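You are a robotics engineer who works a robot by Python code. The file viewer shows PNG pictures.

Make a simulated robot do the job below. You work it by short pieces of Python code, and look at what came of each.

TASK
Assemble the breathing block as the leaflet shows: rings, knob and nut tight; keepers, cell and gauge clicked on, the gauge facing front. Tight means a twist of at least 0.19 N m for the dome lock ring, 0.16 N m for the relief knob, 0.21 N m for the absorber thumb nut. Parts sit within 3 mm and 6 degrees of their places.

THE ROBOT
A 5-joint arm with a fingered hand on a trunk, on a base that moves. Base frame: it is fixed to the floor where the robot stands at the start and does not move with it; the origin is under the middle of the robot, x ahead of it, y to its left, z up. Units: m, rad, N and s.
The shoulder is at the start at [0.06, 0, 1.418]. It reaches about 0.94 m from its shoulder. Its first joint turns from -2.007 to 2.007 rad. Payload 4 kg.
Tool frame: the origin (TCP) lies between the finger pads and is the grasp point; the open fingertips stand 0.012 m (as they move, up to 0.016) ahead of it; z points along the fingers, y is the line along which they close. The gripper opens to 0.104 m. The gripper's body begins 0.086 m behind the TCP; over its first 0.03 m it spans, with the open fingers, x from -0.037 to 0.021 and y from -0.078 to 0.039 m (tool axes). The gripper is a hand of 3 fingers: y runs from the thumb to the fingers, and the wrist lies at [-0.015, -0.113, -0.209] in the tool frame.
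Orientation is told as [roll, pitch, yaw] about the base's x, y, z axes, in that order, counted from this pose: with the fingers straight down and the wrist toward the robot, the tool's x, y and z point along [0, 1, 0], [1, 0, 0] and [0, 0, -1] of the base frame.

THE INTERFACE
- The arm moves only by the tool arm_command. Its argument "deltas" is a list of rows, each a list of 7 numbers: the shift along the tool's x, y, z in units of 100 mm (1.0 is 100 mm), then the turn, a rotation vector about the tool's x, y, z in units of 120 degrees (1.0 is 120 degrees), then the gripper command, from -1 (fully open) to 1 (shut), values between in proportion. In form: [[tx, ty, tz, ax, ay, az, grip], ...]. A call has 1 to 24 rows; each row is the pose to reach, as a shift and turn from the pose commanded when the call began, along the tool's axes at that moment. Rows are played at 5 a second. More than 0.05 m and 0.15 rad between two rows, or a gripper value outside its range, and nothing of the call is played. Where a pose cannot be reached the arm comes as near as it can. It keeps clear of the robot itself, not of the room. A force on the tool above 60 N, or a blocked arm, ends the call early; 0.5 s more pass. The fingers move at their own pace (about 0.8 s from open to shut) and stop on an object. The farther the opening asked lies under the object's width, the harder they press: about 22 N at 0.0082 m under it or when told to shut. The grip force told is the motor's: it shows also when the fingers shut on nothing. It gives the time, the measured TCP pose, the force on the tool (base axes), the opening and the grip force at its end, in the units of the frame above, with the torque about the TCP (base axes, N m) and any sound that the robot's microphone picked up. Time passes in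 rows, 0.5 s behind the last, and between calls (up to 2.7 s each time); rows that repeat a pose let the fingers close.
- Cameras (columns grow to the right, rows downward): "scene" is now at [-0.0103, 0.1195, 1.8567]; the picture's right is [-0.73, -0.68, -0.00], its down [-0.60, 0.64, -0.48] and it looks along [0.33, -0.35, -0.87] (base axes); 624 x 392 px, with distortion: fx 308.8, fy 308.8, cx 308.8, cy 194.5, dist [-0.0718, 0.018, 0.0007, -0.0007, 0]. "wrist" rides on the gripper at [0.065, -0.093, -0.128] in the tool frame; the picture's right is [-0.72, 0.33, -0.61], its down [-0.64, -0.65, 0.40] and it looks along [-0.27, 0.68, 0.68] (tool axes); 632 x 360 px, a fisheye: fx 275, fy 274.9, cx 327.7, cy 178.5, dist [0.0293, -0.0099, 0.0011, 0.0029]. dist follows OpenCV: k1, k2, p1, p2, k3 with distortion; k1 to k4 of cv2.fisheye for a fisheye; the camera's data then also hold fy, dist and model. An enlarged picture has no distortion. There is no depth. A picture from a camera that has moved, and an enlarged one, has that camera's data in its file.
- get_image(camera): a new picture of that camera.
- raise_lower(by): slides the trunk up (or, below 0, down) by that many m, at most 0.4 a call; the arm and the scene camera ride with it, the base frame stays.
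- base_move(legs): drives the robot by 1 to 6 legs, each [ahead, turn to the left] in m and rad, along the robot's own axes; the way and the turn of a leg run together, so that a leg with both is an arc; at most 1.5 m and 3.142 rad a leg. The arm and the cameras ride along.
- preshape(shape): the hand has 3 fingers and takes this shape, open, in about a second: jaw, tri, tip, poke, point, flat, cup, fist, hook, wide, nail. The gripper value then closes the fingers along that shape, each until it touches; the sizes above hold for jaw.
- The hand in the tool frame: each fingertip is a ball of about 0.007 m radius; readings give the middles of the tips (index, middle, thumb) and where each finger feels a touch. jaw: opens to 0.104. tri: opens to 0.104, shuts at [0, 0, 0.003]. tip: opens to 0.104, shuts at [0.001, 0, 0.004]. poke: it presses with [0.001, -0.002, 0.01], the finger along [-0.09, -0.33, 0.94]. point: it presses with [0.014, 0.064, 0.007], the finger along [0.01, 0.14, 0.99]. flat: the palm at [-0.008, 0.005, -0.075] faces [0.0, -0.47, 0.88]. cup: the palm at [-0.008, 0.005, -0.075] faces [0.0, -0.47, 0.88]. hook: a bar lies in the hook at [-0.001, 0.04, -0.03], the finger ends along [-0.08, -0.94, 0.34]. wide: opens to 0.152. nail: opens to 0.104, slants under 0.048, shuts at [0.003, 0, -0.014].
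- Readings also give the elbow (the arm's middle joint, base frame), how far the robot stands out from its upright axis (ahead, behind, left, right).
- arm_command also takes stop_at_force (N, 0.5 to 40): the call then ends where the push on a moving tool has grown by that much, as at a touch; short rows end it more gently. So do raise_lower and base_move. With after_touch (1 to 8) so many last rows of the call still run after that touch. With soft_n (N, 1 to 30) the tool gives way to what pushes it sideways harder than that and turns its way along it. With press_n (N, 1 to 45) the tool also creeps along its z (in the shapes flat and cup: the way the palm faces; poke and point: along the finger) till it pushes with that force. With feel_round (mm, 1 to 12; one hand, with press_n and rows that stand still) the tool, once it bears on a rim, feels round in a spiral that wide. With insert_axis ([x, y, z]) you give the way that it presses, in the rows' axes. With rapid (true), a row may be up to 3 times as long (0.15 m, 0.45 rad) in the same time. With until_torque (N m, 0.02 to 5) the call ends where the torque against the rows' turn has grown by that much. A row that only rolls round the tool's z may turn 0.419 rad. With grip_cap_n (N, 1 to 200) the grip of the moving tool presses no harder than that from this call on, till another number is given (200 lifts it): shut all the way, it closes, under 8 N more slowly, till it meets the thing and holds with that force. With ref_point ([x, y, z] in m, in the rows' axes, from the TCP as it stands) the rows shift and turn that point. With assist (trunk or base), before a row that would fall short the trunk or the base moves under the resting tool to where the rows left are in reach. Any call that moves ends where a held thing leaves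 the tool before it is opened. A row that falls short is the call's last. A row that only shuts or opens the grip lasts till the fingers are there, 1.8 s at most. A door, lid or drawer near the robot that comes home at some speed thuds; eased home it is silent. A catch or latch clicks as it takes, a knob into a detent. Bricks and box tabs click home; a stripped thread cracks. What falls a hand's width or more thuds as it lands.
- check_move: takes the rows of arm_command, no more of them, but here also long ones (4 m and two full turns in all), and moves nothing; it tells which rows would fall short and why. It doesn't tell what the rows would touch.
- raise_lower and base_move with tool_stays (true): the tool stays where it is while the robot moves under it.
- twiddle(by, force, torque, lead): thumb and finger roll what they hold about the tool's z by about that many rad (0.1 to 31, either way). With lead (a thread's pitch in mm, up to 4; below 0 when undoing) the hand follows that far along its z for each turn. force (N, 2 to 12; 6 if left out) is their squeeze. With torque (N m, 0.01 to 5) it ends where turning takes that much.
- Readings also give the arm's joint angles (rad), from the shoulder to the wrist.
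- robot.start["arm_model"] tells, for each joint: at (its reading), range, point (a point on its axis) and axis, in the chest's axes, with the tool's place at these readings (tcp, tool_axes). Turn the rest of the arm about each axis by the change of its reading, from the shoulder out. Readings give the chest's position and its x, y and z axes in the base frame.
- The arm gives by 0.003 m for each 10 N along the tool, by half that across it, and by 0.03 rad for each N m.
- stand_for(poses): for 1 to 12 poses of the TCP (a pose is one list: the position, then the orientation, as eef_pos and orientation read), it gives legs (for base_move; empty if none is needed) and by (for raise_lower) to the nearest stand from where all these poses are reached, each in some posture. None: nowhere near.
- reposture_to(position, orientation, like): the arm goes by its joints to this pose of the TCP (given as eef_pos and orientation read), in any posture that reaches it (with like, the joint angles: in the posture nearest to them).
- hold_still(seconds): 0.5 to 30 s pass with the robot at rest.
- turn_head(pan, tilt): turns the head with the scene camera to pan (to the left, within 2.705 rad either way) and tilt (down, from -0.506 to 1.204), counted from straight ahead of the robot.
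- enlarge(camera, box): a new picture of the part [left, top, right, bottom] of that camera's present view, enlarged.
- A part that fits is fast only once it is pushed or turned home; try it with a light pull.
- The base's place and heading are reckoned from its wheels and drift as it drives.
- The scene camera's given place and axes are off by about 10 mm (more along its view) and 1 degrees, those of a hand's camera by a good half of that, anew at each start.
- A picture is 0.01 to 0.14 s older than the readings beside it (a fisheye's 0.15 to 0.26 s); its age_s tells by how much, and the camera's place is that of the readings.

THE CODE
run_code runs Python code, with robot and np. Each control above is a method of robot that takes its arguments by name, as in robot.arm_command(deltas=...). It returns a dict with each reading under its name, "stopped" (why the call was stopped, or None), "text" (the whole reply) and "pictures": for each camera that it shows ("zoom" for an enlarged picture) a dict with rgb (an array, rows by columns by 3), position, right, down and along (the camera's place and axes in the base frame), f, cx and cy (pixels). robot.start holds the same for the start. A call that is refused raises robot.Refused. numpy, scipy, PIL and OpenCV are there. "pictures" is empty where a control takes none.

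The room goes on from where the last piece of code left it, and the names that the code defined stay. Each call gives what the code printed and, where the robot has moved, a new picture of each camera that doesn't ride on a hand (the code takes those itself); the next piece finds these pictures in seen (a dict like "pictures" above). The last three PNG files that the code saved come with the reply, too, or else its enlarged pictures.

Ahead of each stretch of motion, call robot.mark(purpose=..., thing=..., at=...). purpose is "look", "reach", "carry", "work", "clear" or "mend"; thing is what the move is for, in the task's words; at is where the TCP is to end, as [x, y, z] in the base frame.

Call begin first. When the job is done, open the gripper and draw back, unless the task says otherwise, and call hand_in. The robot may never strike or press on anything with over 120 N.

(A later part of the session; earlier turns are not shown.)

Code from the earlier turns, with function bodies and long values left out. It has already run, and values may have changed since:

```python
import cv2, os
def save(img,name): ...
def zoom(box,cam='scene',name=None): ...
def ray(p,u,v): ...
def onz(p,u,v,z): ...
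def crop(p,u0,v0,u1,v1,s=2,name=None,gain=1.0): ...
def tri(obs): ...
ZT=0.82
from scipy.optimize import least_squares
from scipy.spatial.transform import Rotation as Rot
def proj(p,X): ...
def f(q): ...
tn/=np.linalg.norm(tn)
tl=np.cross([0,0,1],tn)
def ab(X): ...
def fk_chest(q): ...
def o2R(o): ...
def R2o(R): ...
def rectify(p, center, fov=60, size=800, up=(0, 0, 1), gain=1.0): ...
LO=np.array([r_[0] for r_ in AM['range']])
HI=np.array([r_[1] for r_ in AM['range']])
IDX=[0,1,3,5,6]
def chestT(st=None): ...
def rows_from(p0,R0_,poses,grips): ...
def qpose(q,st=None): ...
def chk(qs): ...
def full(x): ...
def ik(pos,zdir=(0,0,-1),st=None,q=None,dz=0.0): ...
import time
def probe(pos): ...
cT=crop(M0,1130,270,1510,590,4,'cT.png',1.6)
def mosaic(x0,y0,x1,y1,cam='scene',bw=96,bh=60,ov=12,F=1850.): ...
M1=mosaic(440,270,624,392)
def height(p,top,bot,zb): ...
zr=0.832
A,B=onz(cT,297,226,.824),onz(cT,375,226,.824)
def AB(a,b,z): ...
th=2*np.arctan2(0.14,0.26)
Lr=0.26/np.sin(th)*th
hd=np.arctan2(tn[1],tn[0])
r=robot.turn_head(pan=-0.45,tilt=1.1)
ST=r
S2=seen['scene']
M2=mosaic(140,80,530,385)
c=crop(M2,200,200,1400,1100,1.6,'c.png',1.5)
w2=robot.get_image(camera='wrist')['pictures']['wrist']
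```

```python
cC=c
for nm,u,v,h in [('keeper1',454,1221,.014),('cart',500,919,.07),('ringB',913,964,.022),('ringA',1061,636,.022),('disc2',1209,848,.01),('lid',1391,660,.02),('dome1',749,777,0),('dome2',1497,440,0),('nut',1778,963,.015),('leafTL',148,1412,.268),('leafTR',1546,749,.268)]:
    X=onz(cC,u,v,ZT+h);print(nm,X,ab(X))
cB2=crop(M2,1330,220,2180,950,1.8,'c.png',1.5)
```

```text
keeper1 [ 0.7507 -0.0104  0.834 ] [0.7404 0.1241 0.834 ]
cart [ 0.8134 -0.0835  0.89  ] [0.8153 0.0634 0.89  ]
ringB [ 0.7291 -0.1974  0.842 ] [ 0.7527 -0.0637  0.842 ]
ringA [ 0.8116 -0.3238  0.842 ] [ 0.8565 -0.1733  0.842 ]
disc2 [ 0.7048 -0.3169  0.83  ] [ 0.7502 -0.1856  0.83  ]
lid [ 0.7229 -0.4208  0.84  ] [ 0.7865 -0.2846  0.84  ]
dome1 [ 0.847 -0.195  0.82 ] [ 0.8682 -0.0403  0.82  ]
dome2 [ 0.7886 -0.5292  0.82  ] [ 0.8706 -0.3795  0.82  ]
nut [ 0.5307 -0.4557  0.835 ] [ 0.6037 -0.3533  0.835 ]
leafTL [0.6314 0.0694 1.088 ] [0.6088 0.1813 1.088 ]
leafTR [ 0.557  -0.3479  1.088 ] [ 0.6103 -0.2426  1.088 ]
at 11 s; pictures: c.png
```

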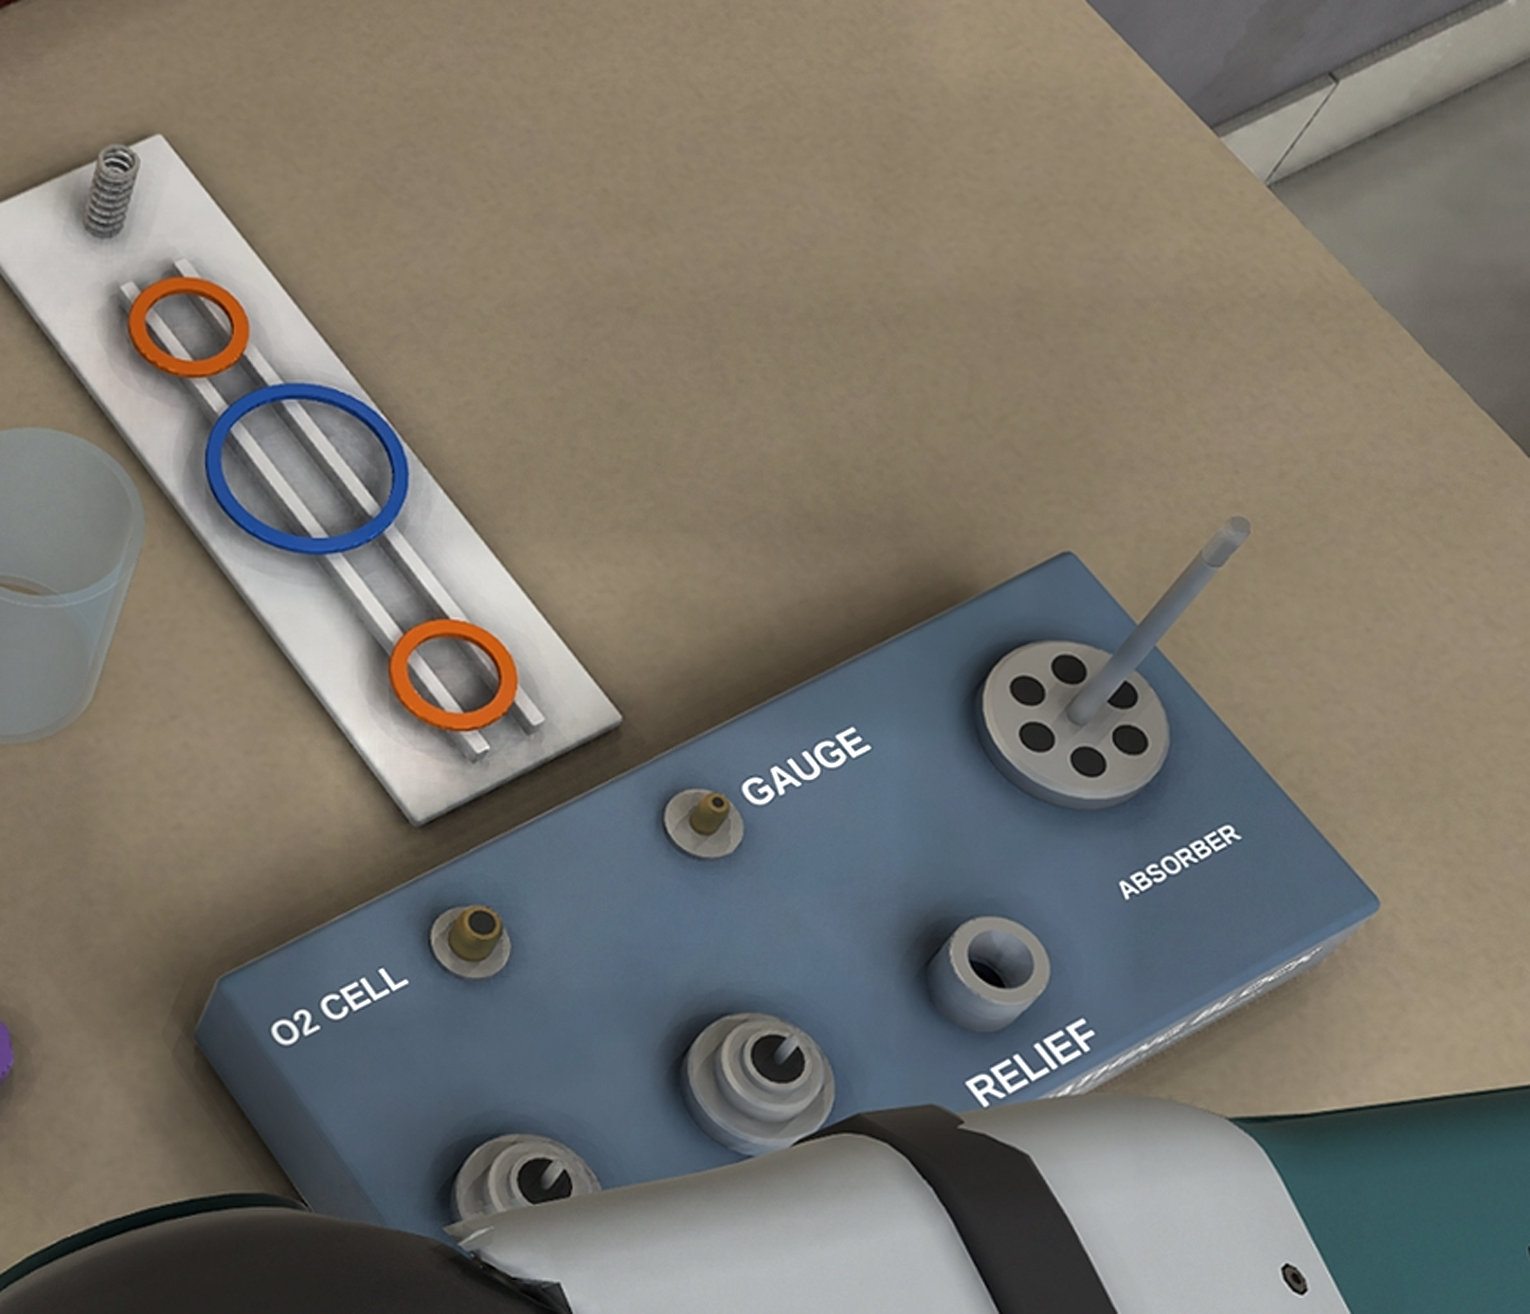

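```python
pts0,t0_,Rz0=fk_chest(np.zeros(7))
SH=np.array([0.06,0,0.0]);U=pts0[3]-pts0[1];Fv=pts0[5]-pts0[3];Hv=t0_-pts0[5]
U[1]=0;Fv[1]=0
def Ry(a): c,s=np.cos(a),np.sin(a);return np.array([[c,0,s],[0,1,0],[-s,0,c]])
def Rz(a): c,s=np.cos(a),np.sin(a);return np.array([[c,-s,0],[s,c,0],[0,0,1]])
def Rx(a): c,s=np.cos(a),np.sin(a);return np.array([[1,0,0],[0,c,-s],[0,s,c]])
Rz0=Rot.from_matrix(Rz0).as_matrix()
def fk(q,st=None,dz=0):
    c,C=chestT(st);A=C@Rz(-q[0]);s=c+C@SH+[0,0,dz]
    e=s+A@Ry(q[1])@U;w=e+A@Ry(q[1]+q[3])@Fv;B=A@Ry(q[1]+q[3]+q[5])@Rz(q[6])
    return w+B@Hv,B@Rz0,(s,e,w)
print(fk(np.array(ST['joint angles']))[0],ST['eef_pos'],R2o(fk(np.array(ST['joint angles']))[1]),ST['orientation'])
L1=np.linalg.norm(U);L2=np.linalg.norm(Fv);A1=np.arctan2(U[0],U[2]);A2=np.arctan2(Fv[0],Fv[2])
def ikp(pos,P,psi,st=None,dz=0):
    c,C=chestT(st);pl=C.T@(np.array(pos)-c-[0,0,dz])-SH
    h=Ry(P)@Rz(psi)@Hv;rr=np.hypot(pl[0],pl[1])
    az=np.arctan2(pl[1],pl[0])-np.arcsin(np.clip(h[1]/rr,-1,1))
    x=np.sqrt(max(rr**2-h[1]**2,0))-h[0];z=pl[2]-h[2];D=np.hypot(x,z)
    cg=(D*D-L1*L1-L2*L2)/(2*L1*L2);g=np.arccos(np.clip(cg,-1,1))
    a1=np.arctan2(x,z)-np.arctan2(L2*np.sin(g),L1+L2*np.cos(g))
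    q2=a1-A1;q4=a1+g-A2-q2
    q=np.array([-az,q2,0,q4,0,P-q2-q4,psi])
    ok=abs(cg)<=1 and np.all(q[IDX]>=LO[IDX]) and np.all(q[IDX]<=HI[IDX])
    return q,ok
ALPHA=np.arctan2(Rz0[2,1],Rz0[2,2])  # roll axis vs tool z
def Ppsi(side=0.0,flip=False,pitch=0.0):
    # closing axis y level; tool z leaned by 'side' rad toward tool +x ; pitch: extra lean of fingers outward
    best=None
    def f(x):
        R=Ry(x[0])@Rz(x[1])@Rz0
        return [R[2,1],R[2,0]-np.sin(side)]
    s=least_squares(f,[np.pi+ALPHA,np.pi-0.1 if side<=0 else -np.pi+0.1] if flip else [np.pi-ALPHA,0.0])
    return s.x[0]-pitch,s.x[1]
for sd,fl in [(0,False),(0.2,False),(-0.2,False),(0.1,True),(-0.1,True)]:
    P,psi=Ppsi(sd,fl);R=Ry(P)@Rz(psi)@Rz0;print(sd,fl,round(P,4),round(psi,4),'yaw',np.degrees(np.arctan2(R[1,1],R[0,1])).round(1),R[:,2],R[:,1])
```

```text
[ 0.1817 -0.4718  0.955 ] [0.1826, -0.4701, 0.956] [ 0.0433 -0.494  -2.0281] [0.044, -0.492, -2.028]
0 False 2.4957 0.0 yaw -0.0 [-0.  0. -1.] [ 1. -0. -0.]
0.2 False 2.4697 0.3249 yaw -14.8 [ 0.0506  0.1921 -0.9801] [ 0.967  -0.2549 -0.    ]
-0.2 False 2.4697 -0.3248 yaw 14.8 [ 0.0506 -0.1921 -0.9801] [ 0.967   0.2549 -0.    ]
0.1 True 3.7941 -2.9764 yaw 172.5 [-0.0131 -0.099  -0.995 ] [-0.9913  0.1313 -0.    ]
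-0.1 True 3.7941 2.9765 yaw -172.5 [-0.0131  0.099  -0.995 ] [-0.9913 -0.1313 -0.    ]
at 11 s; pictures: none, as the robot has not moved
```

```python
from scipy.interpolate import CubicSpline, PchipInterpolator
GRIP=-1.0
LOG=[]
def upd(r,show=True):
    global ST
    ST=r
    if show:
        p=np.array(r['eef_pos'])
        extra={k_:v_ for k_,v_ in r.items() if k_ not in ('stopped','text','t','eef_pos','orientation','force','torque','finger_gap','gripper_force','shape','fingertips','joint angles','elbow','trunk travel left (down, up)','robot x, y, heading','stands out','chest position','chest axes','head pan, tilt','pictures')}
        print('t',r['t'],'ab',ab(p),'o',r['orientation'],'F',r['force'],'T',r['torque'],'gap',r['finger_gap'],'gf',r['gripper_force'],'stop',r['stopped'],extra)
    return r
def cur(): return np.array(ST['eef_pos']),o2R(ST['orientation'])
def curPpsi():
    q=ST['joint angles'];return q[1]+q[3]+q[5],q[6]
def g4(gap): return float(np.clip(1-2*gap/0.104,-1,1))
def poseof(pos,P,psi,dz=0):
    q,ok=ikp(pos,P,psi,dz=dz);c,C=chestT();return C@Rz(-q[0])@Ry(P)@Rz(psi)@Rz0,q,ok
def plan(wps,v=0.04,w=0.12,rnd=0.05,start=None,ease=True):
    # wps: list of (pos,(P,psi),grip); rounded polyline, eased
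    p0,_=cur()
    X=[np.r_[p0,curPpsi(),GRIP] if start is None else start]+[np.r_[p,o,g] for p,o,g in wps]
    X=np.array(X,float)
    def dist(a,b): return max(np.linalg.norm(a[:3]-b[:3])/v,np.linalg.norm(a[3:5]-b[3:5])/w,1e-6)
    pts=[X[0]]
    for i in range(1,len(X)-1):
        la=np.linalg.norm(X[i,:3]-X[i-1,:3])+1e-9;lb=np.linalg.norm(X[i,:3]-X[i+1,:3])+1e-9
        A=X[i]+(X[i-1]-X[i])*min(0.5,rnd/la);B=X[i]+(X[i+1]-X[i])*min(0.5,rnd/lb)
        pts+=list(np.linspace(pts[-1],A,12)[1:])
        for t in np.linspace(0,1,12)[1:]: pts.append((1-t)**2*A+2*t*(1-t)*X[i]+t*t*B)
    pts+=list(np.linspace(pts[-1],X[-1],12)[1:]);pts=np.array(pts)
    Rs_=[poseof(x[:3],x[3],x[4])[0] for x in pts]
    ds=[max(np.linalg.norm(pts[i+1,:3]-pts[i,:3])/v,Rot.from_matrix(Rs_[i].T@Rs_[i+1]).magnitude()/w,1e-6) for i in range(len(pts)-1)]
    s=np.r_[0,np.cumsum(ds)];S=s[-1]
    if ease and S>1.2:
        n=int(np.ceil(S+1.0));wt=np.ones(n);wt[0]=0.55;wt[-1]=0.45
        ss=np.cumsum(wt)/wt.sum()*S
    else:
        n=max(1,int(np.ceil(S)));ss=np.arange(1,n+1)/n*S
    return np.stack([np.interp(ss,s,pts[:,j]) for j in range(6)],1)
def segd(p,a,b):
    d=b-a;t=np.clip(((p-a)@d)/(d@d),0,1);return np.linalg.norm(p-a-t[...,None]*d,axis=-1)
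LEAF=dict(a0=0.462,a1=0.610,b0=-0.243,b1=0.182,z1=1.088)
def leafpts():
    s,t=np.meshgrid(np.linspace(0,1,32),np.linspace(LEAF['b0'],LEAF['b1'],44));s=s.ravel();t=t.ravel()
    return np.outer(LEAF['a0']+s*(LEAF['a1']-LEAF['a0']),tn)+np.outer(t,tl)+np.outer(0.82+s*(LEAF['z1']-0.82),[0,0,1])
def capsules(q,dz=0,open_=0.06):
    p,R,(s,e,w)=fk(q,dz=dz)
    T=lambda x:p+R@np.array(x)
    return {'upper':(s,e,0.07),'fore':(e,w,0.055),'hand':(w,T([-0.008,-0.02,-0.095]),0.05),'cam':(T([0.065,-0.093,-0.128]),T([0.04,-0.11,-0.16]),0.028),
            'fing':(T([0,0.02,-0.08]),T([0,open_,0]),0.02),'thumb':(T([0,-0.04,-0.08]),T([0,-open_,0]),0.014)}
def clearance(X,dz=0,open_=0.06):
    LP=leafpts();best={}
    for x in X:
        q,ok=ikp(x[:3],x[3],x[4],dz=dz)
        if not ok: best['UNREACH']=ab(x[:3]).round(3).tolist()
        for nm,(a,b,r_) in capsules(q,dz,open_).items():
            d=segd(LP,a,b).min()-r_
            best[nm]=round(float(min(best.get(nm,9),d)),3)
    return best
def play(X,show=True,**kw):
    global GRIP
    n=len(X);nc=int(np.ceil(n/24));r=None
    p0,Rm=cur()
    # reference frame of the model at the start, so that rows stay on the arm's manifold
    for ch in np.array_split(np.arange(n),nc):
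        if r is not None: p0,Rm=cur()
        poses=[]
        for x in X[ch]:
            R,q,ok=poseof(x[:3],x[3],x[4])
            assert ok,('unreachable',ab(x[:3]),q)
            poses.append((x[:3],R))
        rows=rows_from(p0,Rm,poses,[float(np.clip(g,-1,1)) for g in X[ch,5]])
        r=robot.arm_command(deltas=rows,**kw);upd(r,show and (ch[-1]==n-1 or bool(r['stopped'])));GRIP=float(X[ch[-1],5])
        if r['stopped']: break
    return r
def go(wps,v=0.04,w=0.12,rnd=0.05,minclear=0.01,**kw):
    X=plan(wps,v,w,rnd);cl=clearance(X)
    assert 'UNREACH' not in cl and min(cl.values())>minclear,cl
    return play(X,**kw)
def mark(purpose,thing,at): robot.mark(purpose=purpose,thing=thing,at=[float(x) for x in at])
V=Ppsi(0)
mark('reach','orange seal',AB(0.645,-0.581,0.835))
r=upd(robot.preshape(shape='tip'));print(r['fingertips'])
print(robot.check_move(deltas=[[0,0,0,0,0,0,-1]])['text']);p,R=cur();print(p+np.array(r['fingertips'])@R.T)
X=plan([(AB(0.33,-0.44,0.99),(2.3,0),-1),(AB(0.44,-0.45,0.995),V,g4(0.07))]);print(len(X),clearance(X))
```

```text
t 11.6 ab [ 0.2638 -0.4298  0.956 ] o [0.044, -0.492, -2.028] F [0.4, -0.1, -0.2] T [0.01, 0.0, -0.03] gap 0.1031 gf 0.1 stop None {}
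[[0.0008, 0.0576, 0.0031], [-0.0085, -0.0026, -0.0455], [-0.0005, -0.0586, 0.0024]]
every row is in reach
fingertips at the last pose, as now bent (base frame): [[0.16, -0.518, 0.98], [0.183, -0.445, 0.993], [0.205, -0.425, 0.926]]
[[ 0.1604 -0.5174  0.9805]
 [ 0.1836 -0.4443  0.9945]
 [ 0.2045 -0.4246  0.9262]]
8 {'upper': 0.372, 'fore': 0.218, 'hand': 0.2, 'cam': 0.143, 'fing': 0.244, 'thumb': 0.18}
at 12 s; pictures: scene
```

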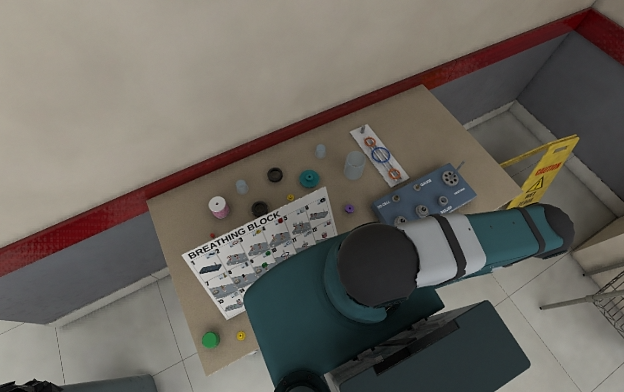

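```python
WP=[]
def wpic(tag,box=None,F=700.,show=True):
    raw=robot.get_image(camera='wrist')['pictures']['wrist']
    d=dict(tag=tag,raw=raw,p=np.array(ST['eef_pos']),R=o2R(ST['orientation']),tips=np.array(ST['fingertips']),base=tuple(ST['robot x, y, heading']),z=[])
    for b in (box or []):
        d['z'].append(zoom(b,'wrist'))
    WP.append(d);return d
r=play(X)
d=wpic('blk1',[[90,90,330,330],[200,40,440,280]])
save(d['raw']['rgb'],'w.png');save(d['z'][0]['rgb'],'a.png');save(d['z'][1]['rgb'],'b.png')
print([(z['f'],z['cx'],z['cy'],z['rgb'].shape) for z in d['z']])
```

```text
t 13.7 ab [ 0.4418 -0.4523  0.9948] o [-0.002, 0.002, -1.401] F [0.6, 0.6, -0.4] T [0.04, -0.03, 0.02] gap 0.0696 gf 0.0 stop None {"joints allow a turn about the tool's z of": [0.0, 0.0]}
[(476.4, 627.4, 221.6, (632, 632, 3)), (622.4, 338.9, 370.7, (632, 632, 3))]
at 14 s; pictures: scene, w.png, a.png, b.png
```

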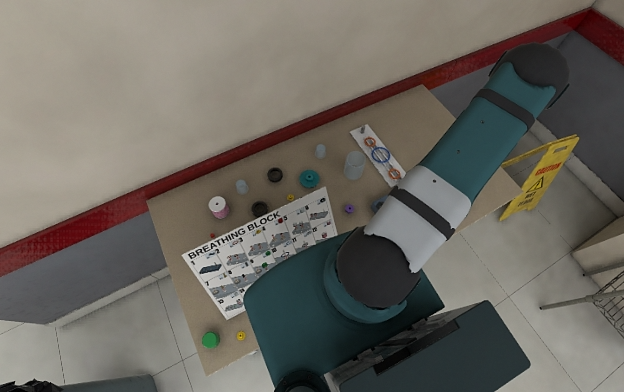

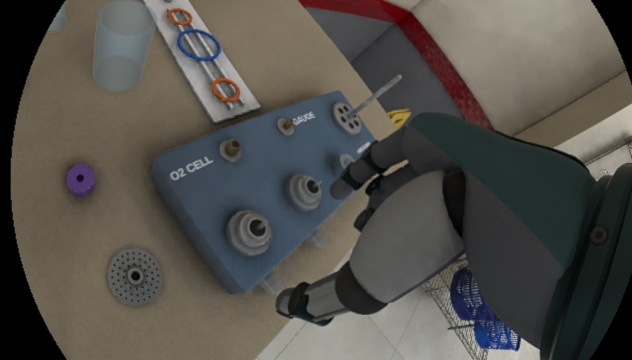

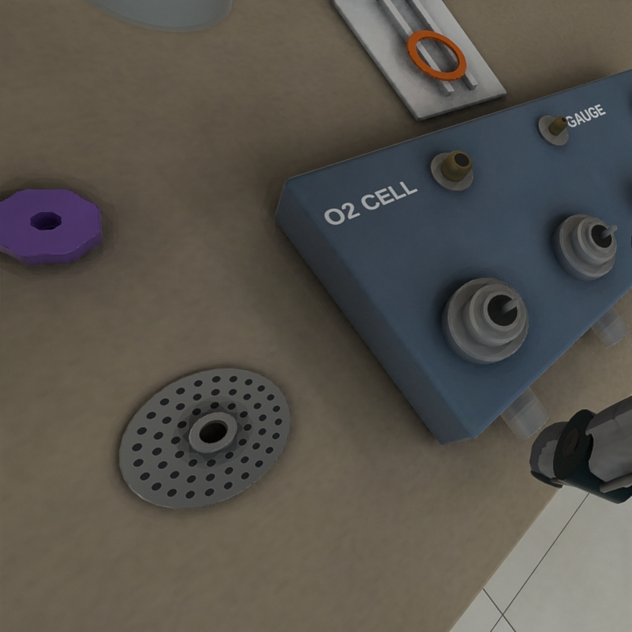

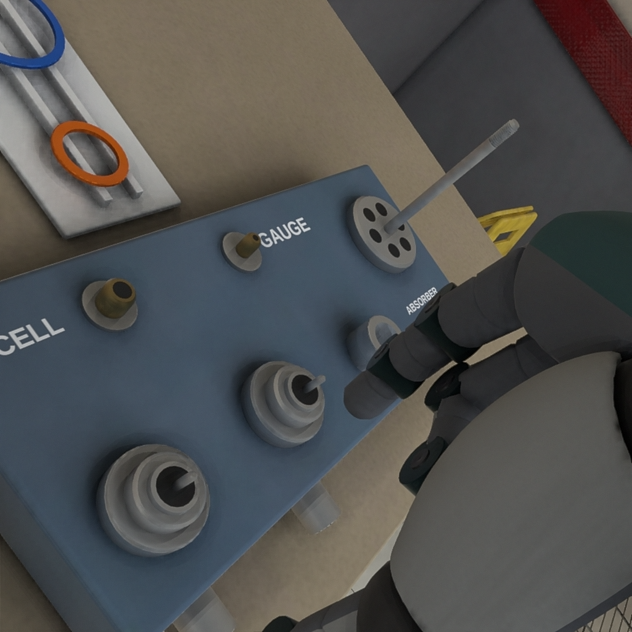

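```python
CAL=np.zeros(6)   # wrist camera mount error: rotvec, shift (camera axes)
def corr(p,cal=None):
    cal=CAL if cal is None else cal
    A=np.stack([p['right'],p['down'],p['along']],1);u_,_,vt=np.linalg.svd(A);A=u_@vt
    A2=A@Rot.from_rotvec(cal[:3]).as_matrix();d=dict(p)
    d.update(position=np.array(p['position'])+A@cal[3:],right=A2[:,0],down=A2[:,1],along=A2[:,2]);return d
def tiles(x0,y0,x1,y1,s=100):
    x0=max(0,x0);y0=max(0,y0);x1=min(632,x1);y1=min(360,y1)
    nx=max(1,int(np.ceil((x1-x0)/s)));ny=max(1,int(np.ceil((y1-y0)/s)))
    xs=np.linspace(x0,x1,nx+1);ys=np.linspace(y0,y1,ny+1)
    return [[int(max(0,xs[i]-2)),int(max(0,ys[j]-2)),int(min(632,xs[i+1]+2)),int(min(360,ys[j+1]+2))] for j in range(ny) for i in range(nx)]
def sample(d,X,cal=None):
    # colour of 3D points X (H,W,3) in the stored view d, from the sharpest tile
    H,W=X.shape[:2];Xf=X.reshape(-1,3)
    c=corr(d['raw'],cal);uv=proj(c,Xf).astype(np.float32).reshape(H,W,2)
    out=cv2.remap(d['raw']['rgb'].astype(np.float32),uv[...,0],uv[...,1],cv2.INTER_CUBIC)*1e-4;wt=np.full((H,W),1e-4,np.float32)
    front=((Xf-c['position'])@c['along']>0).reshape(H,W)
    for z in d['z']:
        uv=proj(corr(z,cal),Xf).astype(np.float32).reshape(H,W,2);h,w=z['rgb'].shape[:2]
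        m=np.clip(np.minimum(np.minimum(uv[...,0],w-1-uv[...,0]),np.minimum(uv[...,1],h-1-uv[...,1]))-1,0,20)*(z['f']/1000)**4*front
        if m.max()<=0: continue
        out+=cv2.remap(z['rgb'].astype(np.float32),uv[...,0],uv[...,1],cv2.INTER_CUBIC)*m[...,None];wt+=m
    return np.clip(out/wt[...,None],0,255)
def view(d,center,half=0.05,size=700,cal=None,gain=1.5):
    c=corr(d['raw'],cal);o=c['position'];a=np.array(center)-o;D=np.linalg.norm(a);a/=D
    r=np.cross(a,[0,0,1]);r/=np.linalg.norm(r);dn=np.cross(a,r);F=size/2/(half/D);cc=(size-1)/2
    uu,vv=np.meshgrid(np.arange(size),np.arange(size))
    X=o+a+((uu-cc)/F)[...,None]*r+((vv-cc)/F)[...,None]*dn
    im=np.clip(sample(d,X,cal)*gain,0,255).astype(np.uint8)
    return dict(rgb=im,position=o,right=r,down=dn,along=a,f=F,cx=cc,cy=cc)
def ortho(d,center,half=0.05,res=0.0002,cal=None,gain=1.5):
    n=int(2*half/res)//2*2+1;g=(np.arange(n)-(n-1)/2)*res
    X=np.array(center)-g[:,None,None]*tn-g[None,:,None]*tl
    return np.clip(sample(d,X,cal)*gain,0,255).astype(np.uint8)
t0=time.time()
d['z']+=[zoom(b,'wrist') for b in tiles(60,0,420,330,100)]
print(time.time()-t0,[round(z['f']) for z in d['z']])
v=view(d,AB(0.46,-0.47,0.89),0.05);save(v['rgb'],'a.png')
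O1=Ppsi(0.17)
X=plan([(AB(0.58,-0.55,0.97),Ppsi(0.1),g4(0.066)),(AB(0.645,-0.581,0.885),O1,g4(0.066))]);print(len(X),clearance(X))
r=play(X)
d=wpic('or2h',tiles(100,30,400,330,100))
save(d['raw']['rgb'],'w.png');v=view(d,AB(0.645,-0.581,0.85),0.09);save(v['rgb'],'b.png')
```

```text
14.75912356376648 [476, 622, 365, 1114, 1494, 1481, 796, 1339, 1715, 1707, 850, 1397, 1752, 1744, 669, 1193, 1593, 1582]
8 {'upper': 0.321, 'fore': 0.198, 'hand': 0.2, 'cam': 0.14, 'fing': 0.248, 'thumb': 0.182}
t 15.8 ab [ 0.6435 -0.5792  0.8869] o [0.172, -0.001, -1.363] F [0.4, 1.0, 0.0] T [0.0, 0.02, 0.03] gap 0.0663 gf 0.1 stop None {"joints allow a turn about the tool's z of": [0.0, 0.0]}
at 16 s; pictures: scene, a.png, w.png, b.png
```

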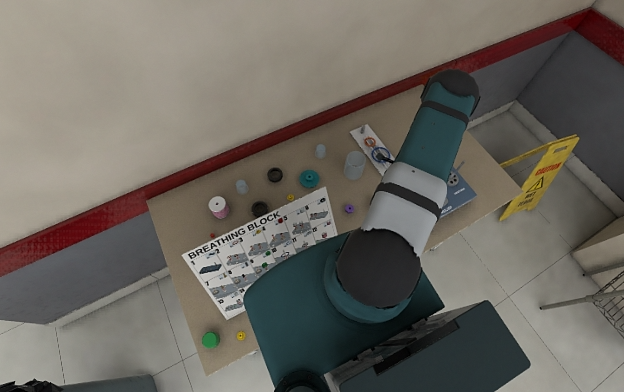

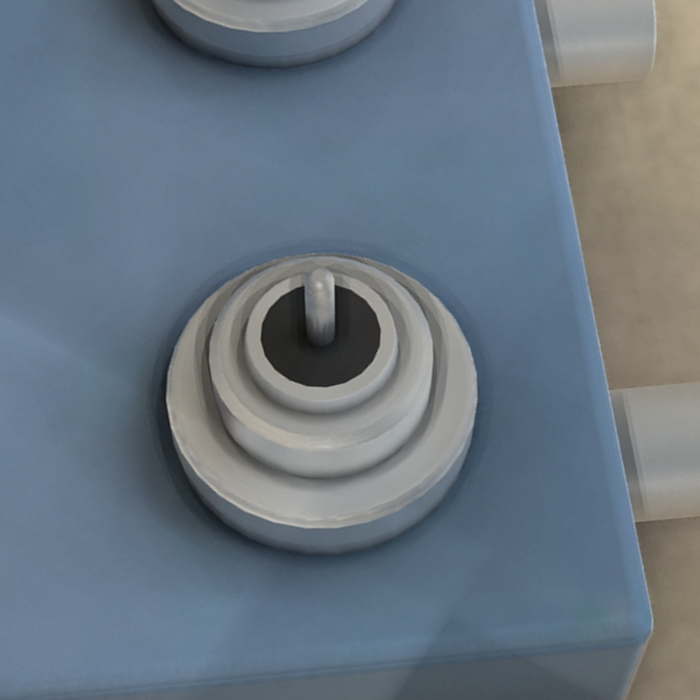

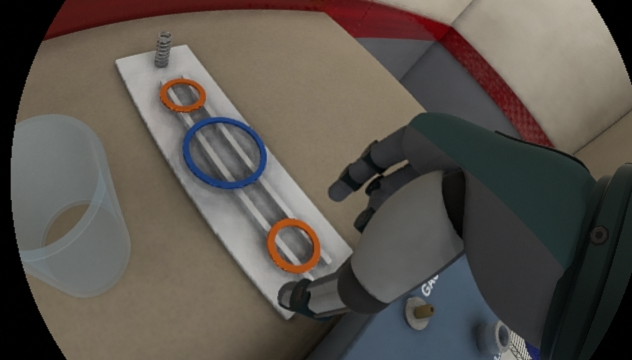

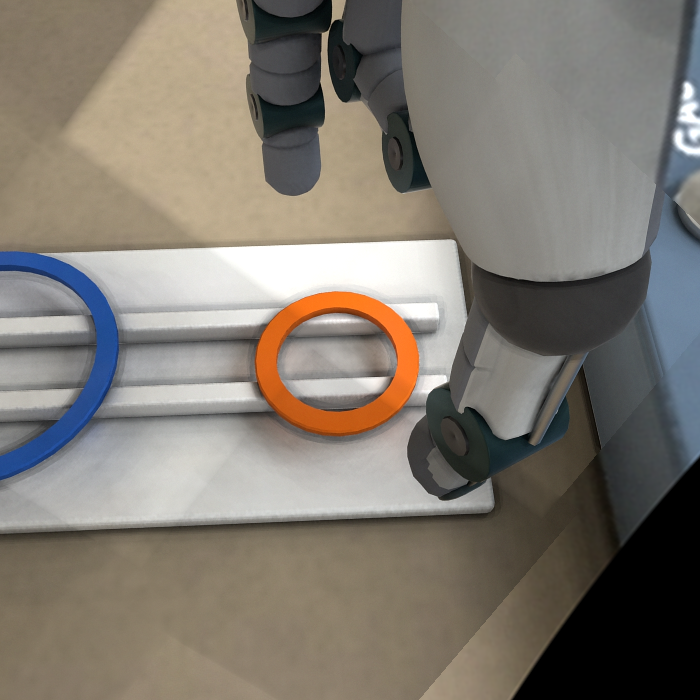

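```python
def normtiles(d):
    for z in d['z']:
        if 'g' in z: continue
        h,w=z['rgb'].shape[:2];uu,vv=np.meshgrid(np.linspace(10,w-10,40),np.linspace(10,h-10,40))
        D=np.array(z['along'])+((uu.ravel()-z['cx'])/z['f'])[:,None]*np.array(z['right'])+((vv.ravel()-z['cy'])/z['f'])[:,None]*np.array(z['down'])
        uv=proj(d['raw'],np.array(z['position'])+D);ok=(uv[:,0]>0)&(uv[:,0]<631)&(uv[:,1]>0)&(uv[:,1]<359)
        a=d['raw']['rgb'][uv[ok,1].astype(int),uv[ok,0].astype(int)].astype(float).sum(1);b=z['rgb'][vv.ravel()[ok].astype(int),uu.ravel()[ok].astype(int)].astype(float).sum(1)
        m=(a>30)&(b>30);z['g']=float(np.median(a[m]/b[m])) if m.sum()>10 else 1.
        z['rgb']=z['rgb'].astype(np.float32)*z['g']
_wp=wpic
def wpic(tag,box=None):
    d=_wp(tag,box);normtiles(d);return d
for d in WP: normtiles(d)
def ball(v,c,r=0.007,col=(0,255,0)):
    uv=proj(v,c)[0];rr=r/np.linalg.norm(c-v['position'])*v['f']
    cv2.circle(v['rgb'],(int(uv[0]*16),int(uv[1]*16)),int(rr*16),col,1,cv2.LINE_AA,4)
def ring(v,c,r,col=(0,255,0),R=np.eye(3)):
    t=np.linspace(0,2*np.pi,90);uv=proj(v,np.array(c)+(r*np.stack([np.cos(t),np.sin(t),0*t],1))@R.T)
    cv2.polylines(v['rgb'],[np.int32(uv*16)],True,col,1,cv2.LINE_AA,4)
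d=WP[-1];ims=[]
for i in (0,2):
    c=d['p']+d['R']@d['tips'][i];v=view(d,c,0.02,500,gain=2.2);ball(v,c);ims.append(v['rgb'])
save(np.hstack(ims),'a.png');print(d['tips'])
def ptsample(d,X,cal=None): return sample(d,X[None] if X.ndim==2 else X,cal)
def circ(d,X0,r0,fn,sign,search=0.003,arcs=None,thick=0.0,cal=None,it=3,ret=False,nrm=None):
    # fit a level circle near (X0,r0): fn maps rgb->scalar, sign=+1 if it rises outward. thick>0: outer silhouette of a disc whose mid-plane is X0; <0: a hole
    X0=np.array(X0,float);c=corr(d['raw'],cal);o=c['position']
    for j in range(it):
        t=np.linspace(0,2*np.pi,120,endpoint=False);vd=X0-o;a0=np.arctan2(vd[1],vd[0])
        if arcs is not None: t=t[np.any([((np.degrees(t)-lo)%360)<=(hi-lo) for lo,hi in arcs],0)]
        e=np.stack([np.cos(t+a0),np.sin(t+a0),0*t],1);s=search if j==0 else max(search/2,0.0008)
        rs=r0+np.arange(-s,s,0.00005);dz=thick/2*np.tanh(np.cos(t)*6)
        Xs=X0+e[:,None,:]*rs[None,:,None];Xs[...,2]+=dz[:,None]
        f=fn(sample(d,Xs,cal)).astype(np.float32);f=cv2.GaussianBlur(f,(0,0),sigmaX=3,sigmaY=0.01)
        g=np.gradient(f,axis=1)*sign;i=g.argmax(1);st=g.max(1);P=(e*rs[i][:,None])[:,:2];m=st>0.3*np.median(st)
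        s_=least_squares(lambda x:(np.linalg.norm(P[m]-x[:2],axis=1)-x[2])*1000,[0,0,r0],loss='cauchy',f_scale=0.15,x_scale=1e-3)
        X0[:2]+=s_.x[:2];r0=s_.x[2]
    inl=float((np.abs(s_.fun)<0.3).sum()/len(t))
    A=np.stack([c['right'],c['down'],c['along']],1);vd=X0-o;D=np.linalg.norm(vd)
    return dict(X=X0,r=r0,inl=inl,dirc=A.T@vd/D,ang=r0/D,d=d)
orange=lambda im:(im[...,0]-im[...,2])/(im.sum(-1)+20)*300
blue=lambda im:(im[...,2]-im[...,0])/(im.sum(-1)+20)*300
grey=lambda im:im.mean(-1)
OBS={}
for d in WP:
    for nm,X0,r0,fn in [('or2',AB(0.645,-0.581,0.834),0.0228,orange),('blue',AB(0.743,-0.585,0.834),0.0372,blue),('or1',AB(0.818,-0.582,0.834),0.0228,orange)]:
        o=circ(d,X0,r0,fn,-1,0.012,thick=0.003,it=4);OBS[nm,d['tag']]=o;print(d['tag'],nm,ab(o['X']),round(o['r'],5),o['inl'])
```

```text
[[ 0.0001  0.0398  0.0035]
 [-0.0089 -0.0031 -0.0463]
 [ 0.0003 -0.0409  0.0033]]
blk1 or2 [ 0.6518 -0.5813  0.834 ] 0.02174 0.6166666666666667
blk1 blue [ 0.7494 -0.5832  0.834 ] 0.03601 0.48333333333333334
blk1 or1 [ 0.8228 -0.5783  0.834 ] 0.02166 0.6166666666666667
or2h or2 [ 0.6484 -0.5871  0.834 ] 0.02242 0.8416666666666667
or2h blue [ 0.7474 -0.5891  0.834 ] 0.03705 0.8666666666666667
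or2h or1 [ 0.8217 -0.5843  0.834 ] 0.02231 0.8166666666666667
at 16 s; pictures: a.png
```

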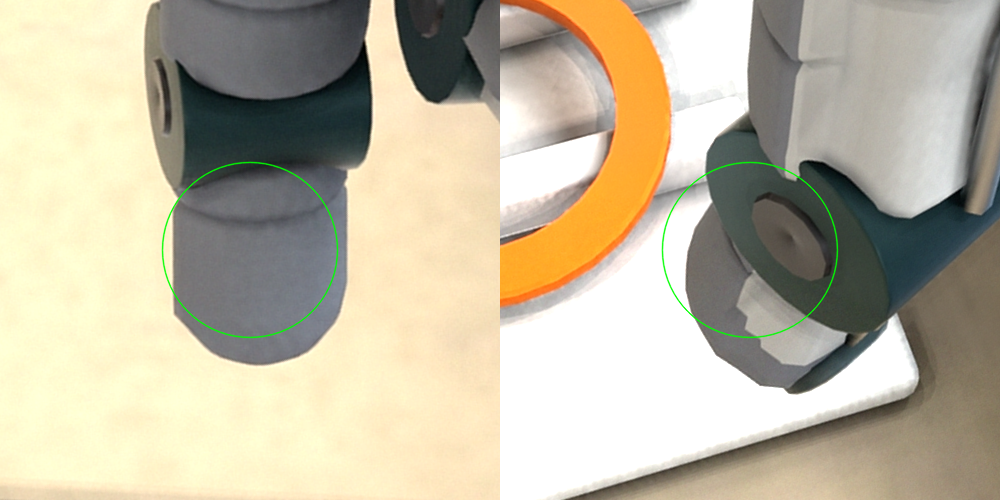

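```python
def camA(d,cal=None):
    c=corr(d['raw'],cal);return c['position'],np.stack([c['right'],c['down'],c['along']],1)
def dirc(d,X,cal=None):
    o,A=camA(d,cal);v=A.T@(np.array(X)-o);return v/np.linalg.norm(v)
def bp(im,s1=1.2,s2=7):
    g=im.astype(np.float32).mean(-1);a=cv2.GaussianBlur(g,(0,0),s1);b=cv2.GaussianBlur(g,(0,0),s2);return (a-b)/(b+5)
def match(d1,d2,X,half=0.015,srch=0.012,res=0.0004):
    A=bp(ortho(d1,X,half,res,gain=1));B=bp(ortho(d2,X,half+srch,res,gain=1))
    m=cv2.matchTemplate(B,A,cv2.TM_CCOEFF_NORMED);i,j=np.unravel_index(m.argmax(),m.shape)
    if not(0<i<m.shape[0]-1 and 0<j<m.shape[1]-1): return None,0
    di=0.5*(m[i-1,j]-m[i+1,j])/(m[i-1,j]-2*m[i,j]+m[i+1,j]);dj=0.5*(m[i,j-1]-m[i,j+1])/(m[i,j-1]-2*m[i,j]+m[i,j+1])
    ci=(m.shape[0]-1)/2
    return np.array(X)-(i+di-ci)*res*tn-(j+dj-ci)*res*tl,float(m.max())
for a,b in [(0.66,-0.50),(0.70,-0.515),(0.62,-0.51),(0.80,-0.51),(0.85,-0.51),(0.72,-0.67),(0.78,-0.67),(0.85,-0.68),(0.8,-0.75),(0.72,-0.75)]:
    X=AB(a,b,0.82);Y,s=match(WP[1],WP[0],X);print(a,b,None if Y is None else ab(Y-X)*1000,round(s,2))
save(np.hstack([ortho(WP[i],AB(0.72,-0.58,0.82),0.2,0.0005) for i in (0,1)]),'a.png')
```

```text
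0.66 -0.5 [2.8941 4.7384 0.    ] 0.74
0.7 -0.515 [2.4772 5.1393 0.    ] 0.77
0.62 -0.51 [-5.209  -2.5809  0.    ] 0.36
0.8 -0.51 None 0
0.85 -0.51 [1.1801 5.0795 0.    ] 0.54
0.72 -0.67 [1.2098 7.7741 0.    ] 0.74
0.78 -0.67 [0.3672 8.0019 0.    ] 0.85
0.85 -0.68 [-0.6118  8.384   0.    ] 0.82
0.8 -0.75 [-0.3388  9.4562  0.    ] 0.88
0.72 -0.75 [0.7024 9.4097 0.    ] 0.79
at 16 s; pictures: a.png
```

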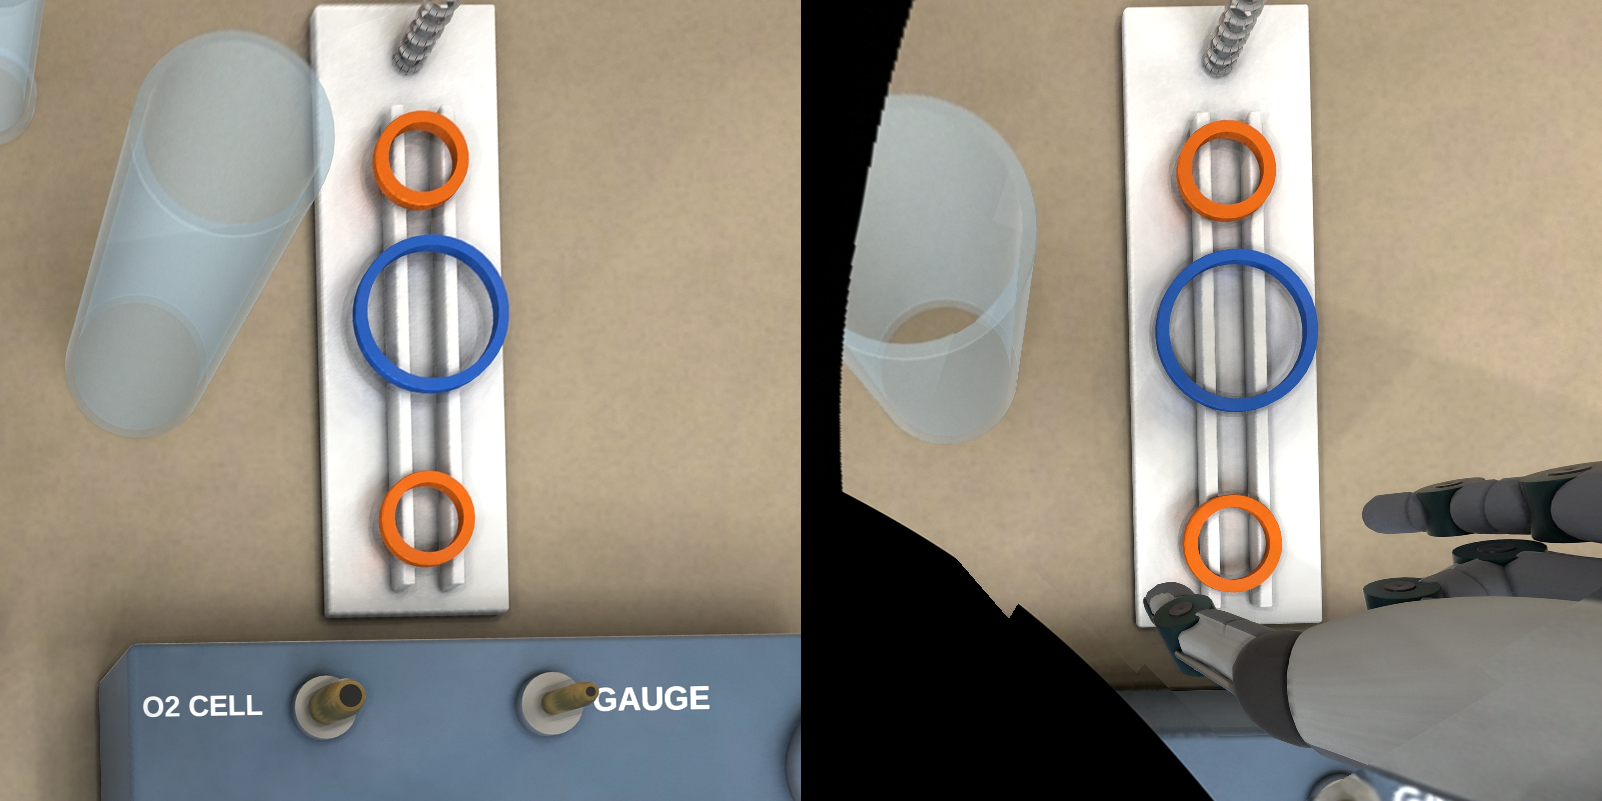

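```python
def sharp(d,X):
    for z in d['z']:
        uv=proj(corr(z),X)[0];h,w=z['rgb'].shape[:2]
        if 15<uv[0]<w-15 and 15<uv[1]<h-15 and (X-z['position'])@z['along']>0: return True
    return False
PM=[]  # (view i, view j, dir i, dir j, plane name)
def addmatches(i,j,zt,step=0.035,srch=0.012,thr=0.6,box=None):
    n=0;d1,d2=WP[i],WP[j];c=ab(d1['p'])
    box=box or (c[0]-0.25,c[0]+0.3,c[1]-0.3,c[1]+0.25)
    for a in np.arange(max(box[0],0.37),min(box[1],0.96),step):
        for b in np.arange(box[2],box[3],step):
            if 0.40<a<0.61 and -0.82<b<-0.40: continue
            if 0.58<a<0.94 and -0.65<b<-0.52: continue
            X=AB(a,b,zt)
            if not(sharp(d1,X) and sharp(d2,X)): continue
            if max(np.linalg.norm(X-d1['raw']['position']),np.linalg.norm(X-d2['raw']['position']))>0.55: continue
            A=ortho(d1,X,0.015,0.001,gain=1).reshape(-1,3).astype(float)
            if A.std(0).max()>5 or not (A[:,0].mean()>1.15*A[:,2].mean()>30): continue
            Y,s=match(d1,d2,X,srch=srch)
            if s>thr: PM.append((i,j,dirc(d1,X),dirc(d2,Y),'table'));n+=1
    return n
print(addmatches(1,0,0.82,step=0.025))
TIPOBS=[]
d=WP[1]
for i,(u,v_) in ((0,(260,277)),(2,(278,300))):
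    c=d['p']+d['R']@d['tips'][i];v=view(d,c,0.02,50);v.update(f=v['f']*10,cx=249.5,cy=249.5)
    TIPOBS.append((1,c,dirc(d,v['position']+ray(v,u,v_))))
def runba(planes,pts,extra=None,sp=0.0004,sr=0.0012,tipsig=0.0012,verbose=True):
    views=sorted(set([m[0] for m in PM]+[m[1] for m in PM]+[o[0] for v_ in pts.values() for o in v_['obs']]))
    pn=list(planes);ptn=list(pts);base={i:camA(WP[i],np.zeros(6)) for i in views}
    for i,_,_ in TIPOBS: base.setdefault(i,camA(WP[i],np.zeros(6)))
    x0=np.r_[CAL,[planes[n_] for n_ in pn],np.zeros(6*len(views)),np.ravel([pts[n_]['X'] for n_ in ptn])]
    I=np.array([m[0] for m in PM]);J=np.array([m[1] for m in PM]);D1=np.array([m[2] for m in PM]);D2=np.array([m[3] for m in PM]);K=np.array([pn.index(m[4]) for m in PM])
    vi={v_:n_ for n_,v_ in enumerate(views)};I=np.array([vi[a] for a in I]);J=np.array([vi[a] for a in J])
    def f(x,parts=False):
        cal=x[:6];zs=x[6:6+len(pn)];e=x[6+len(pn):6+len(pn)+6*len(views)].reshape(-1,6);P=x[6+len(pn)+6*len(views):].reshape(-1,3)
        Rc=Rot.from_rotvec(cal[:3]).as_matrix();Re=Rot.from_rotvec(e[:,:3]).as_matrix()
        O=np.array([WP[v_]['p']+Re[n_]@(base[v_][0]+base[v_][1]@cal[3:]-WP[v_]['p'])+e[n_,3:] for n_,v_ in enumerate(views)])
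        A=np.array([Re[n_]@base[v_][1]@Rc for n_,v_ in enumerate(views)])
        r1=np.einsum('nij,nj->ni',A[I],D1);r2=np.einsum('nij,nj->ni',A[J],D2)
        X1=O[I]+r1*((zs[K]-O[I,2])/r1[:,2])[:,None];X2=O[J]+r2*((zs[K]-O[J,2])/r2[:,2])[:,None]
        rm=((X1-X2)[:,:2]/0.0002).ravel();rp=[];rt=[]
        for n_,nm in enumerate(ptn):
            for v_,dc in pts[nm]['obs']:
                a=A[vi[v_]]@dc;w_=P[n_]-O[vi[v_]];rp+=list((w_-a*(a@w_))/0.0002)
        for v_,c,dc in TIPOBS:
            a=base[v_][1]@Rc@dc;w_=c-base[v_][0]-base[v_][1]@cal[3:];rt+=list((w_-a*(a@w_))/tipsig)
        rob=lambda r_:np.sign(r_)*np.sqrt(4*np.log1p(np.array(r_)**2/4))
        ex=extra(dict(zip(pn,zs)),dict(zip(ptn,P))) if extra else []
        if parts: return rm*0.2,np.array(rp)*0.2,np.array(rt)*tipsig*1000,e,zs,P
        return np.r_[rob(rm),rob(np.array(rp)),rt,cal[:3]/0.009,cal[3:]/0.005,(e[:,:3]/sr).ravel(),(e[:,3:]/sp).ravel(),ex]
    s=least_squares(f,x0,x_scale=1e-3);rm,rp,rt,e,zs,P=f(s.x,True)
    sd=np.sqrt(np.diag(np.linalg.inv(s.jac.T@s.jac)))
    if verbose:
        print('cal rot mrad',s.x[:3]*1000,'+-',sd[:3]*1000,'shift mm',s.x[3:6]*1000,'+-',sd[3:6]*1000)
        print('planes',dict(zip(pn,zs.round(4))),sd[6:6+len(pn)],'match med',np.median(np.abs(rm)).round(3),len(PM),'pt rms',np.sqrt(np.mean(rp**2)).round(3) if len(rp) else None,'tips',rt.round(1))
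        print('pose errs rms',np.sqrt((e**2).mean(0))*1000)
        for n_,nm in enumerate(ptn): print(nm,ab(P[n_]),(sd[6+len(pn)+6*len(views)+3*n_:][:3]*1000).round(1))
    return s.x[:6],dict(zip(pn,zs)),dict(zip(ptn,P))
PTS={}
for nm,X0,r0,fn in [('or2',AB(0.648,-0.587,0.834),0.0228,orange),('blue',AB(0.747,-0.589,0.834),0.0372,blue),('or1',AB(0.822,-0.584,0.834),0.0228,orange)]:
    PTS[nm]=dict(X=X0,obs=[(i,circ(WP[i],OBS[nm,WP[i]['tag']]['X'],r0,fn,-1,0.003,thick=0.003)['dirc']) for i in (0,1)])
cal,pl,P=runba({'table':0.82},PTS)
```

```text
12
cal rot mrad [-2.7582 13.8106 11.2838] +- [2.5953 2.5801 3.4296] shift mm [-0.1298 -2.143   4.8791] +- [0.9226 1.2757 3.0304]
planes {'table': np.float64(0.8209)} [0.003] match med 0.061 12 pt rms 0.049 tips [ 1.1  0.3 -0.5 -0.8 -0.5  0.4]
pose errs rms [1.061  0.419  0.9788 0.0217 0.1131 0.1449]
or2 [ 0.6491 -0.5901  0.8365] [1.1 2.1 3. ]
blue [ 0.7458 -0.5936  0.8365] [1.2 2.1 3.1]
or1 [ 0.8186 -0.5898  0.8366] [1.6 2.3 3.2]
at 16 s; pictures: none, as the robot has not moved
```

```python
CAL=cal
def toolpt(R,off): return R@np.array(off)
def tcp_for(X,o,off=(0,0,0.0035)):
    p=np.array(X,float)
    for _ in range(3): p=np.array(X)-poseof(p,*o)[0]@np.array(off)
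    return p
tgt=tcp_for(P['or2'],O1)
r=go([(tgt+[0,0,0.016],O1,g4(0.064))],v=0.025)
d=wpic('or2l',tiles(100,30,400,330,100))
print(addmatches(2,1,0.821,step=0.025,srch=0.005),addmatches(2,0,0.821,step=0.025,srch=0.005))
for nm,r0,fn in [('or2',0.0225,orange),('blue',0.037,blue),('or1',0.0225,orange)]:
    o=circ(d,P[nm],r0,fn,-1,0.003,thick=0.003);print(nm,ab(o['X']),o['r'],o['inl']);PTS[nm]['obs'].append((2,o['dirc']));PTS[nm]['X']=P[nm]
cal,pl,P=runba(pl,PTS)
v=view(d,P['or2'],0.06);save(v['rgb'],'a.png')
```

```text
t 16.8 ab [ 0.6492 -0.5889  0.8544] o [0.169, -0.002, -1.366] F [0.2, -0.1, 0.6] T [0.01, -0.04, -0.02] gap 0.0645 gf 0.0 stop None {"joints allow a turn about the tool's z of": [0.0, 0.0]}
84 10
or2 [ 0.6496 -0.5903  0.8365] 0.021942280368921 0.875
blue [ 0.7461 -0.5939  0.8365] 0.03625638631731425 0.8916666666666667
or1 [ 0.8186 -0.5902  0.8366] 0.02173758144216203 0.8083333333333333
cal rot mrad [-2.7106 12.3175 12.7237] +- [2.2383 2.0419 2.9398] shift mm [ 0.1783 -2.1674  4.7249] +- [0.8744 1.2502 3.011 ]
planes {'table': np.float64(0.8211)} [0.0029] match med 0.029 106 pt rms 0.06 tips [ 1.1  0.4 -0.5 -0.8 -0.6  0.4]
pose errs rms [1.2076 1.2162 0.9383 0.1859 0.0931 0.1153]
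or2 [ 0.6493 -0.5902  0.8365] [1.  2.  2.9]
blue [ 0.746  -0.5936  0.8368] [1.1 2.  3. ]
or1 [ 0.8188 -0.59    0.8369] [1.5 2.1 3.1]
at 17 s; pictures: scene, a.png
```

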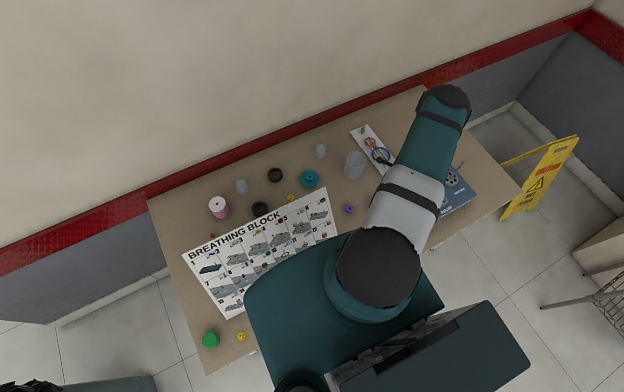

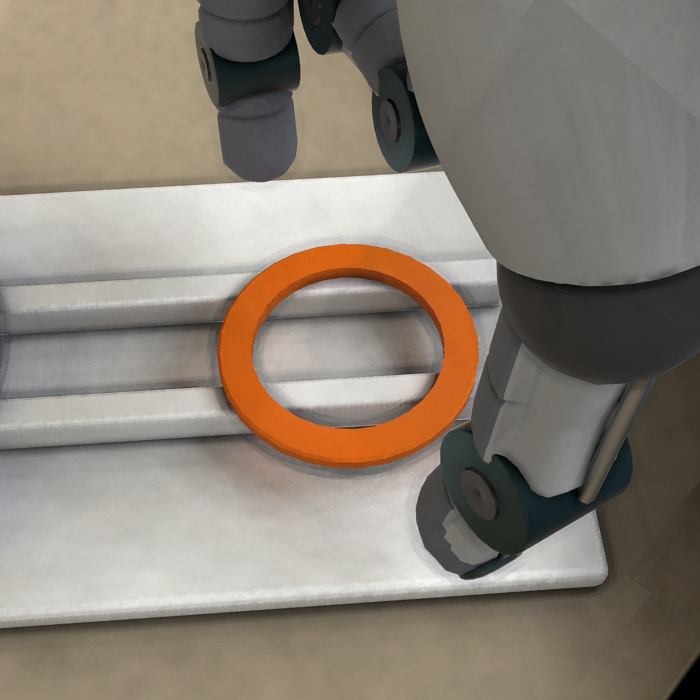

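```python
CAL=cal
def hold(n=2,grip=None,**kw):
    global GRIP
    if grip is not None: GRIP=grip
    r=robot.arm_command(deltas=[[0,0,0,0,0,0,float(GRIP)]]*n,**kw);return upd(r)
def shift(dv,n=1,grip=None,tail=0,**kw):
    # straight shift in base axes from the commanded pose, orientation kept
    global GRIP
    g0=GRIP
    if grip is not None: GRIP=grip
    p,R=cur();t=R.T@np.array(dv)/0.1
    rows=[[*map(float,t*(i+1)/n),0,0,0,float(GRIP)] for i in range(n)];rows+=[rows[-1]]*tail
    return upd(robot.arm_command(deltas=rows,**kw))
tgt=tcp_for(P['or2'],O1,(0,-0.0005,0.002))
r=go([(tgt,O1,GRIP)],v=0.006,stop_at_force=4)
print(ab(tgt))
r=hold(1,grip=1.0,grip_cap_n=10);print(r['text'])
d=wpic('or2g',tiles(220,130,420,330,100));v=view(d,P['or2'],0.05);save(v['rgb'],'a.png')
```

```text
t 17.9 ab [ 0.6497 -0.5923  0.838 ] o [0.167, -0.002, -1.366] F [0.4, -0.1, -0.8] T [-0.04, 0.01, -0.01] gap 0.0644 gf 0.1 stop None {"joints allow a turn about the tool's z of": [0.0, 0.0]}
[ 0.6492 -0.5908  0.8385]
t 19.4 ab [ 0.6497 -0.5922  0.838 ] o [0.167, -0.002, -1.366] F [0.4, -1.2, 0.0] T [-0.02, 0.02, 0.04] gap 0.0404 gf 9.9 stop None {'mean force': [-0.19, 0.03, 0.2], 'touch': [[0.0014, 0.0203, 0.0045], None, [0.0, -0.0228, 0.0035]], "joints allow a turn about the tool's z of": [0.0, 0.0]}
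t: 19.4
eef_pos: [0.5332, -0.6989, 0.838]
orientation: [0.167, -0.002, -1.366]
force: [0.4, -1.2, 0.0]
mean force: [-0.19, 0.03, 0.2]
torque: [-0.02, 0.02, 0.04]
finger_gap: 0.0404
gripper_force: 9.9
shape: tip
fingertips: [[-0.0006, 0.0252, 0.0042], [-0.0094, -0.0025, -0.0496], [0.0002, -0.0291, 0.0032]]
touch: [[0.0014, 0.0203, 0.0045], -, [0.0, -0.0228, 0.0035]]
joint angles: [0.932, 1.553, 0.0, 1.433, 0.0, -0.511, 0.274]
elbow: [0.424, -0.511, 1.3849]
joints allow a turn about the tool's z of: [0.0, 0.0]
trunk travel left (down, up): [-0.931, 0.059]
robot x, y, heading: [0.2229, -0.191, -0.216]
stands out: [0.435, 0.286, 0.326, 0.483]
chest position: [0.2242, -0.1915, 1.4173]
chest axes: [[0.977, -0.2134, 0.0], [0.2134, 0.977, 0.0001], [0.0, -0.0001, 1.0]]
head pan, tilt: [-0.45, 1.1]
at 19 s; pictures: scene, a.png
```

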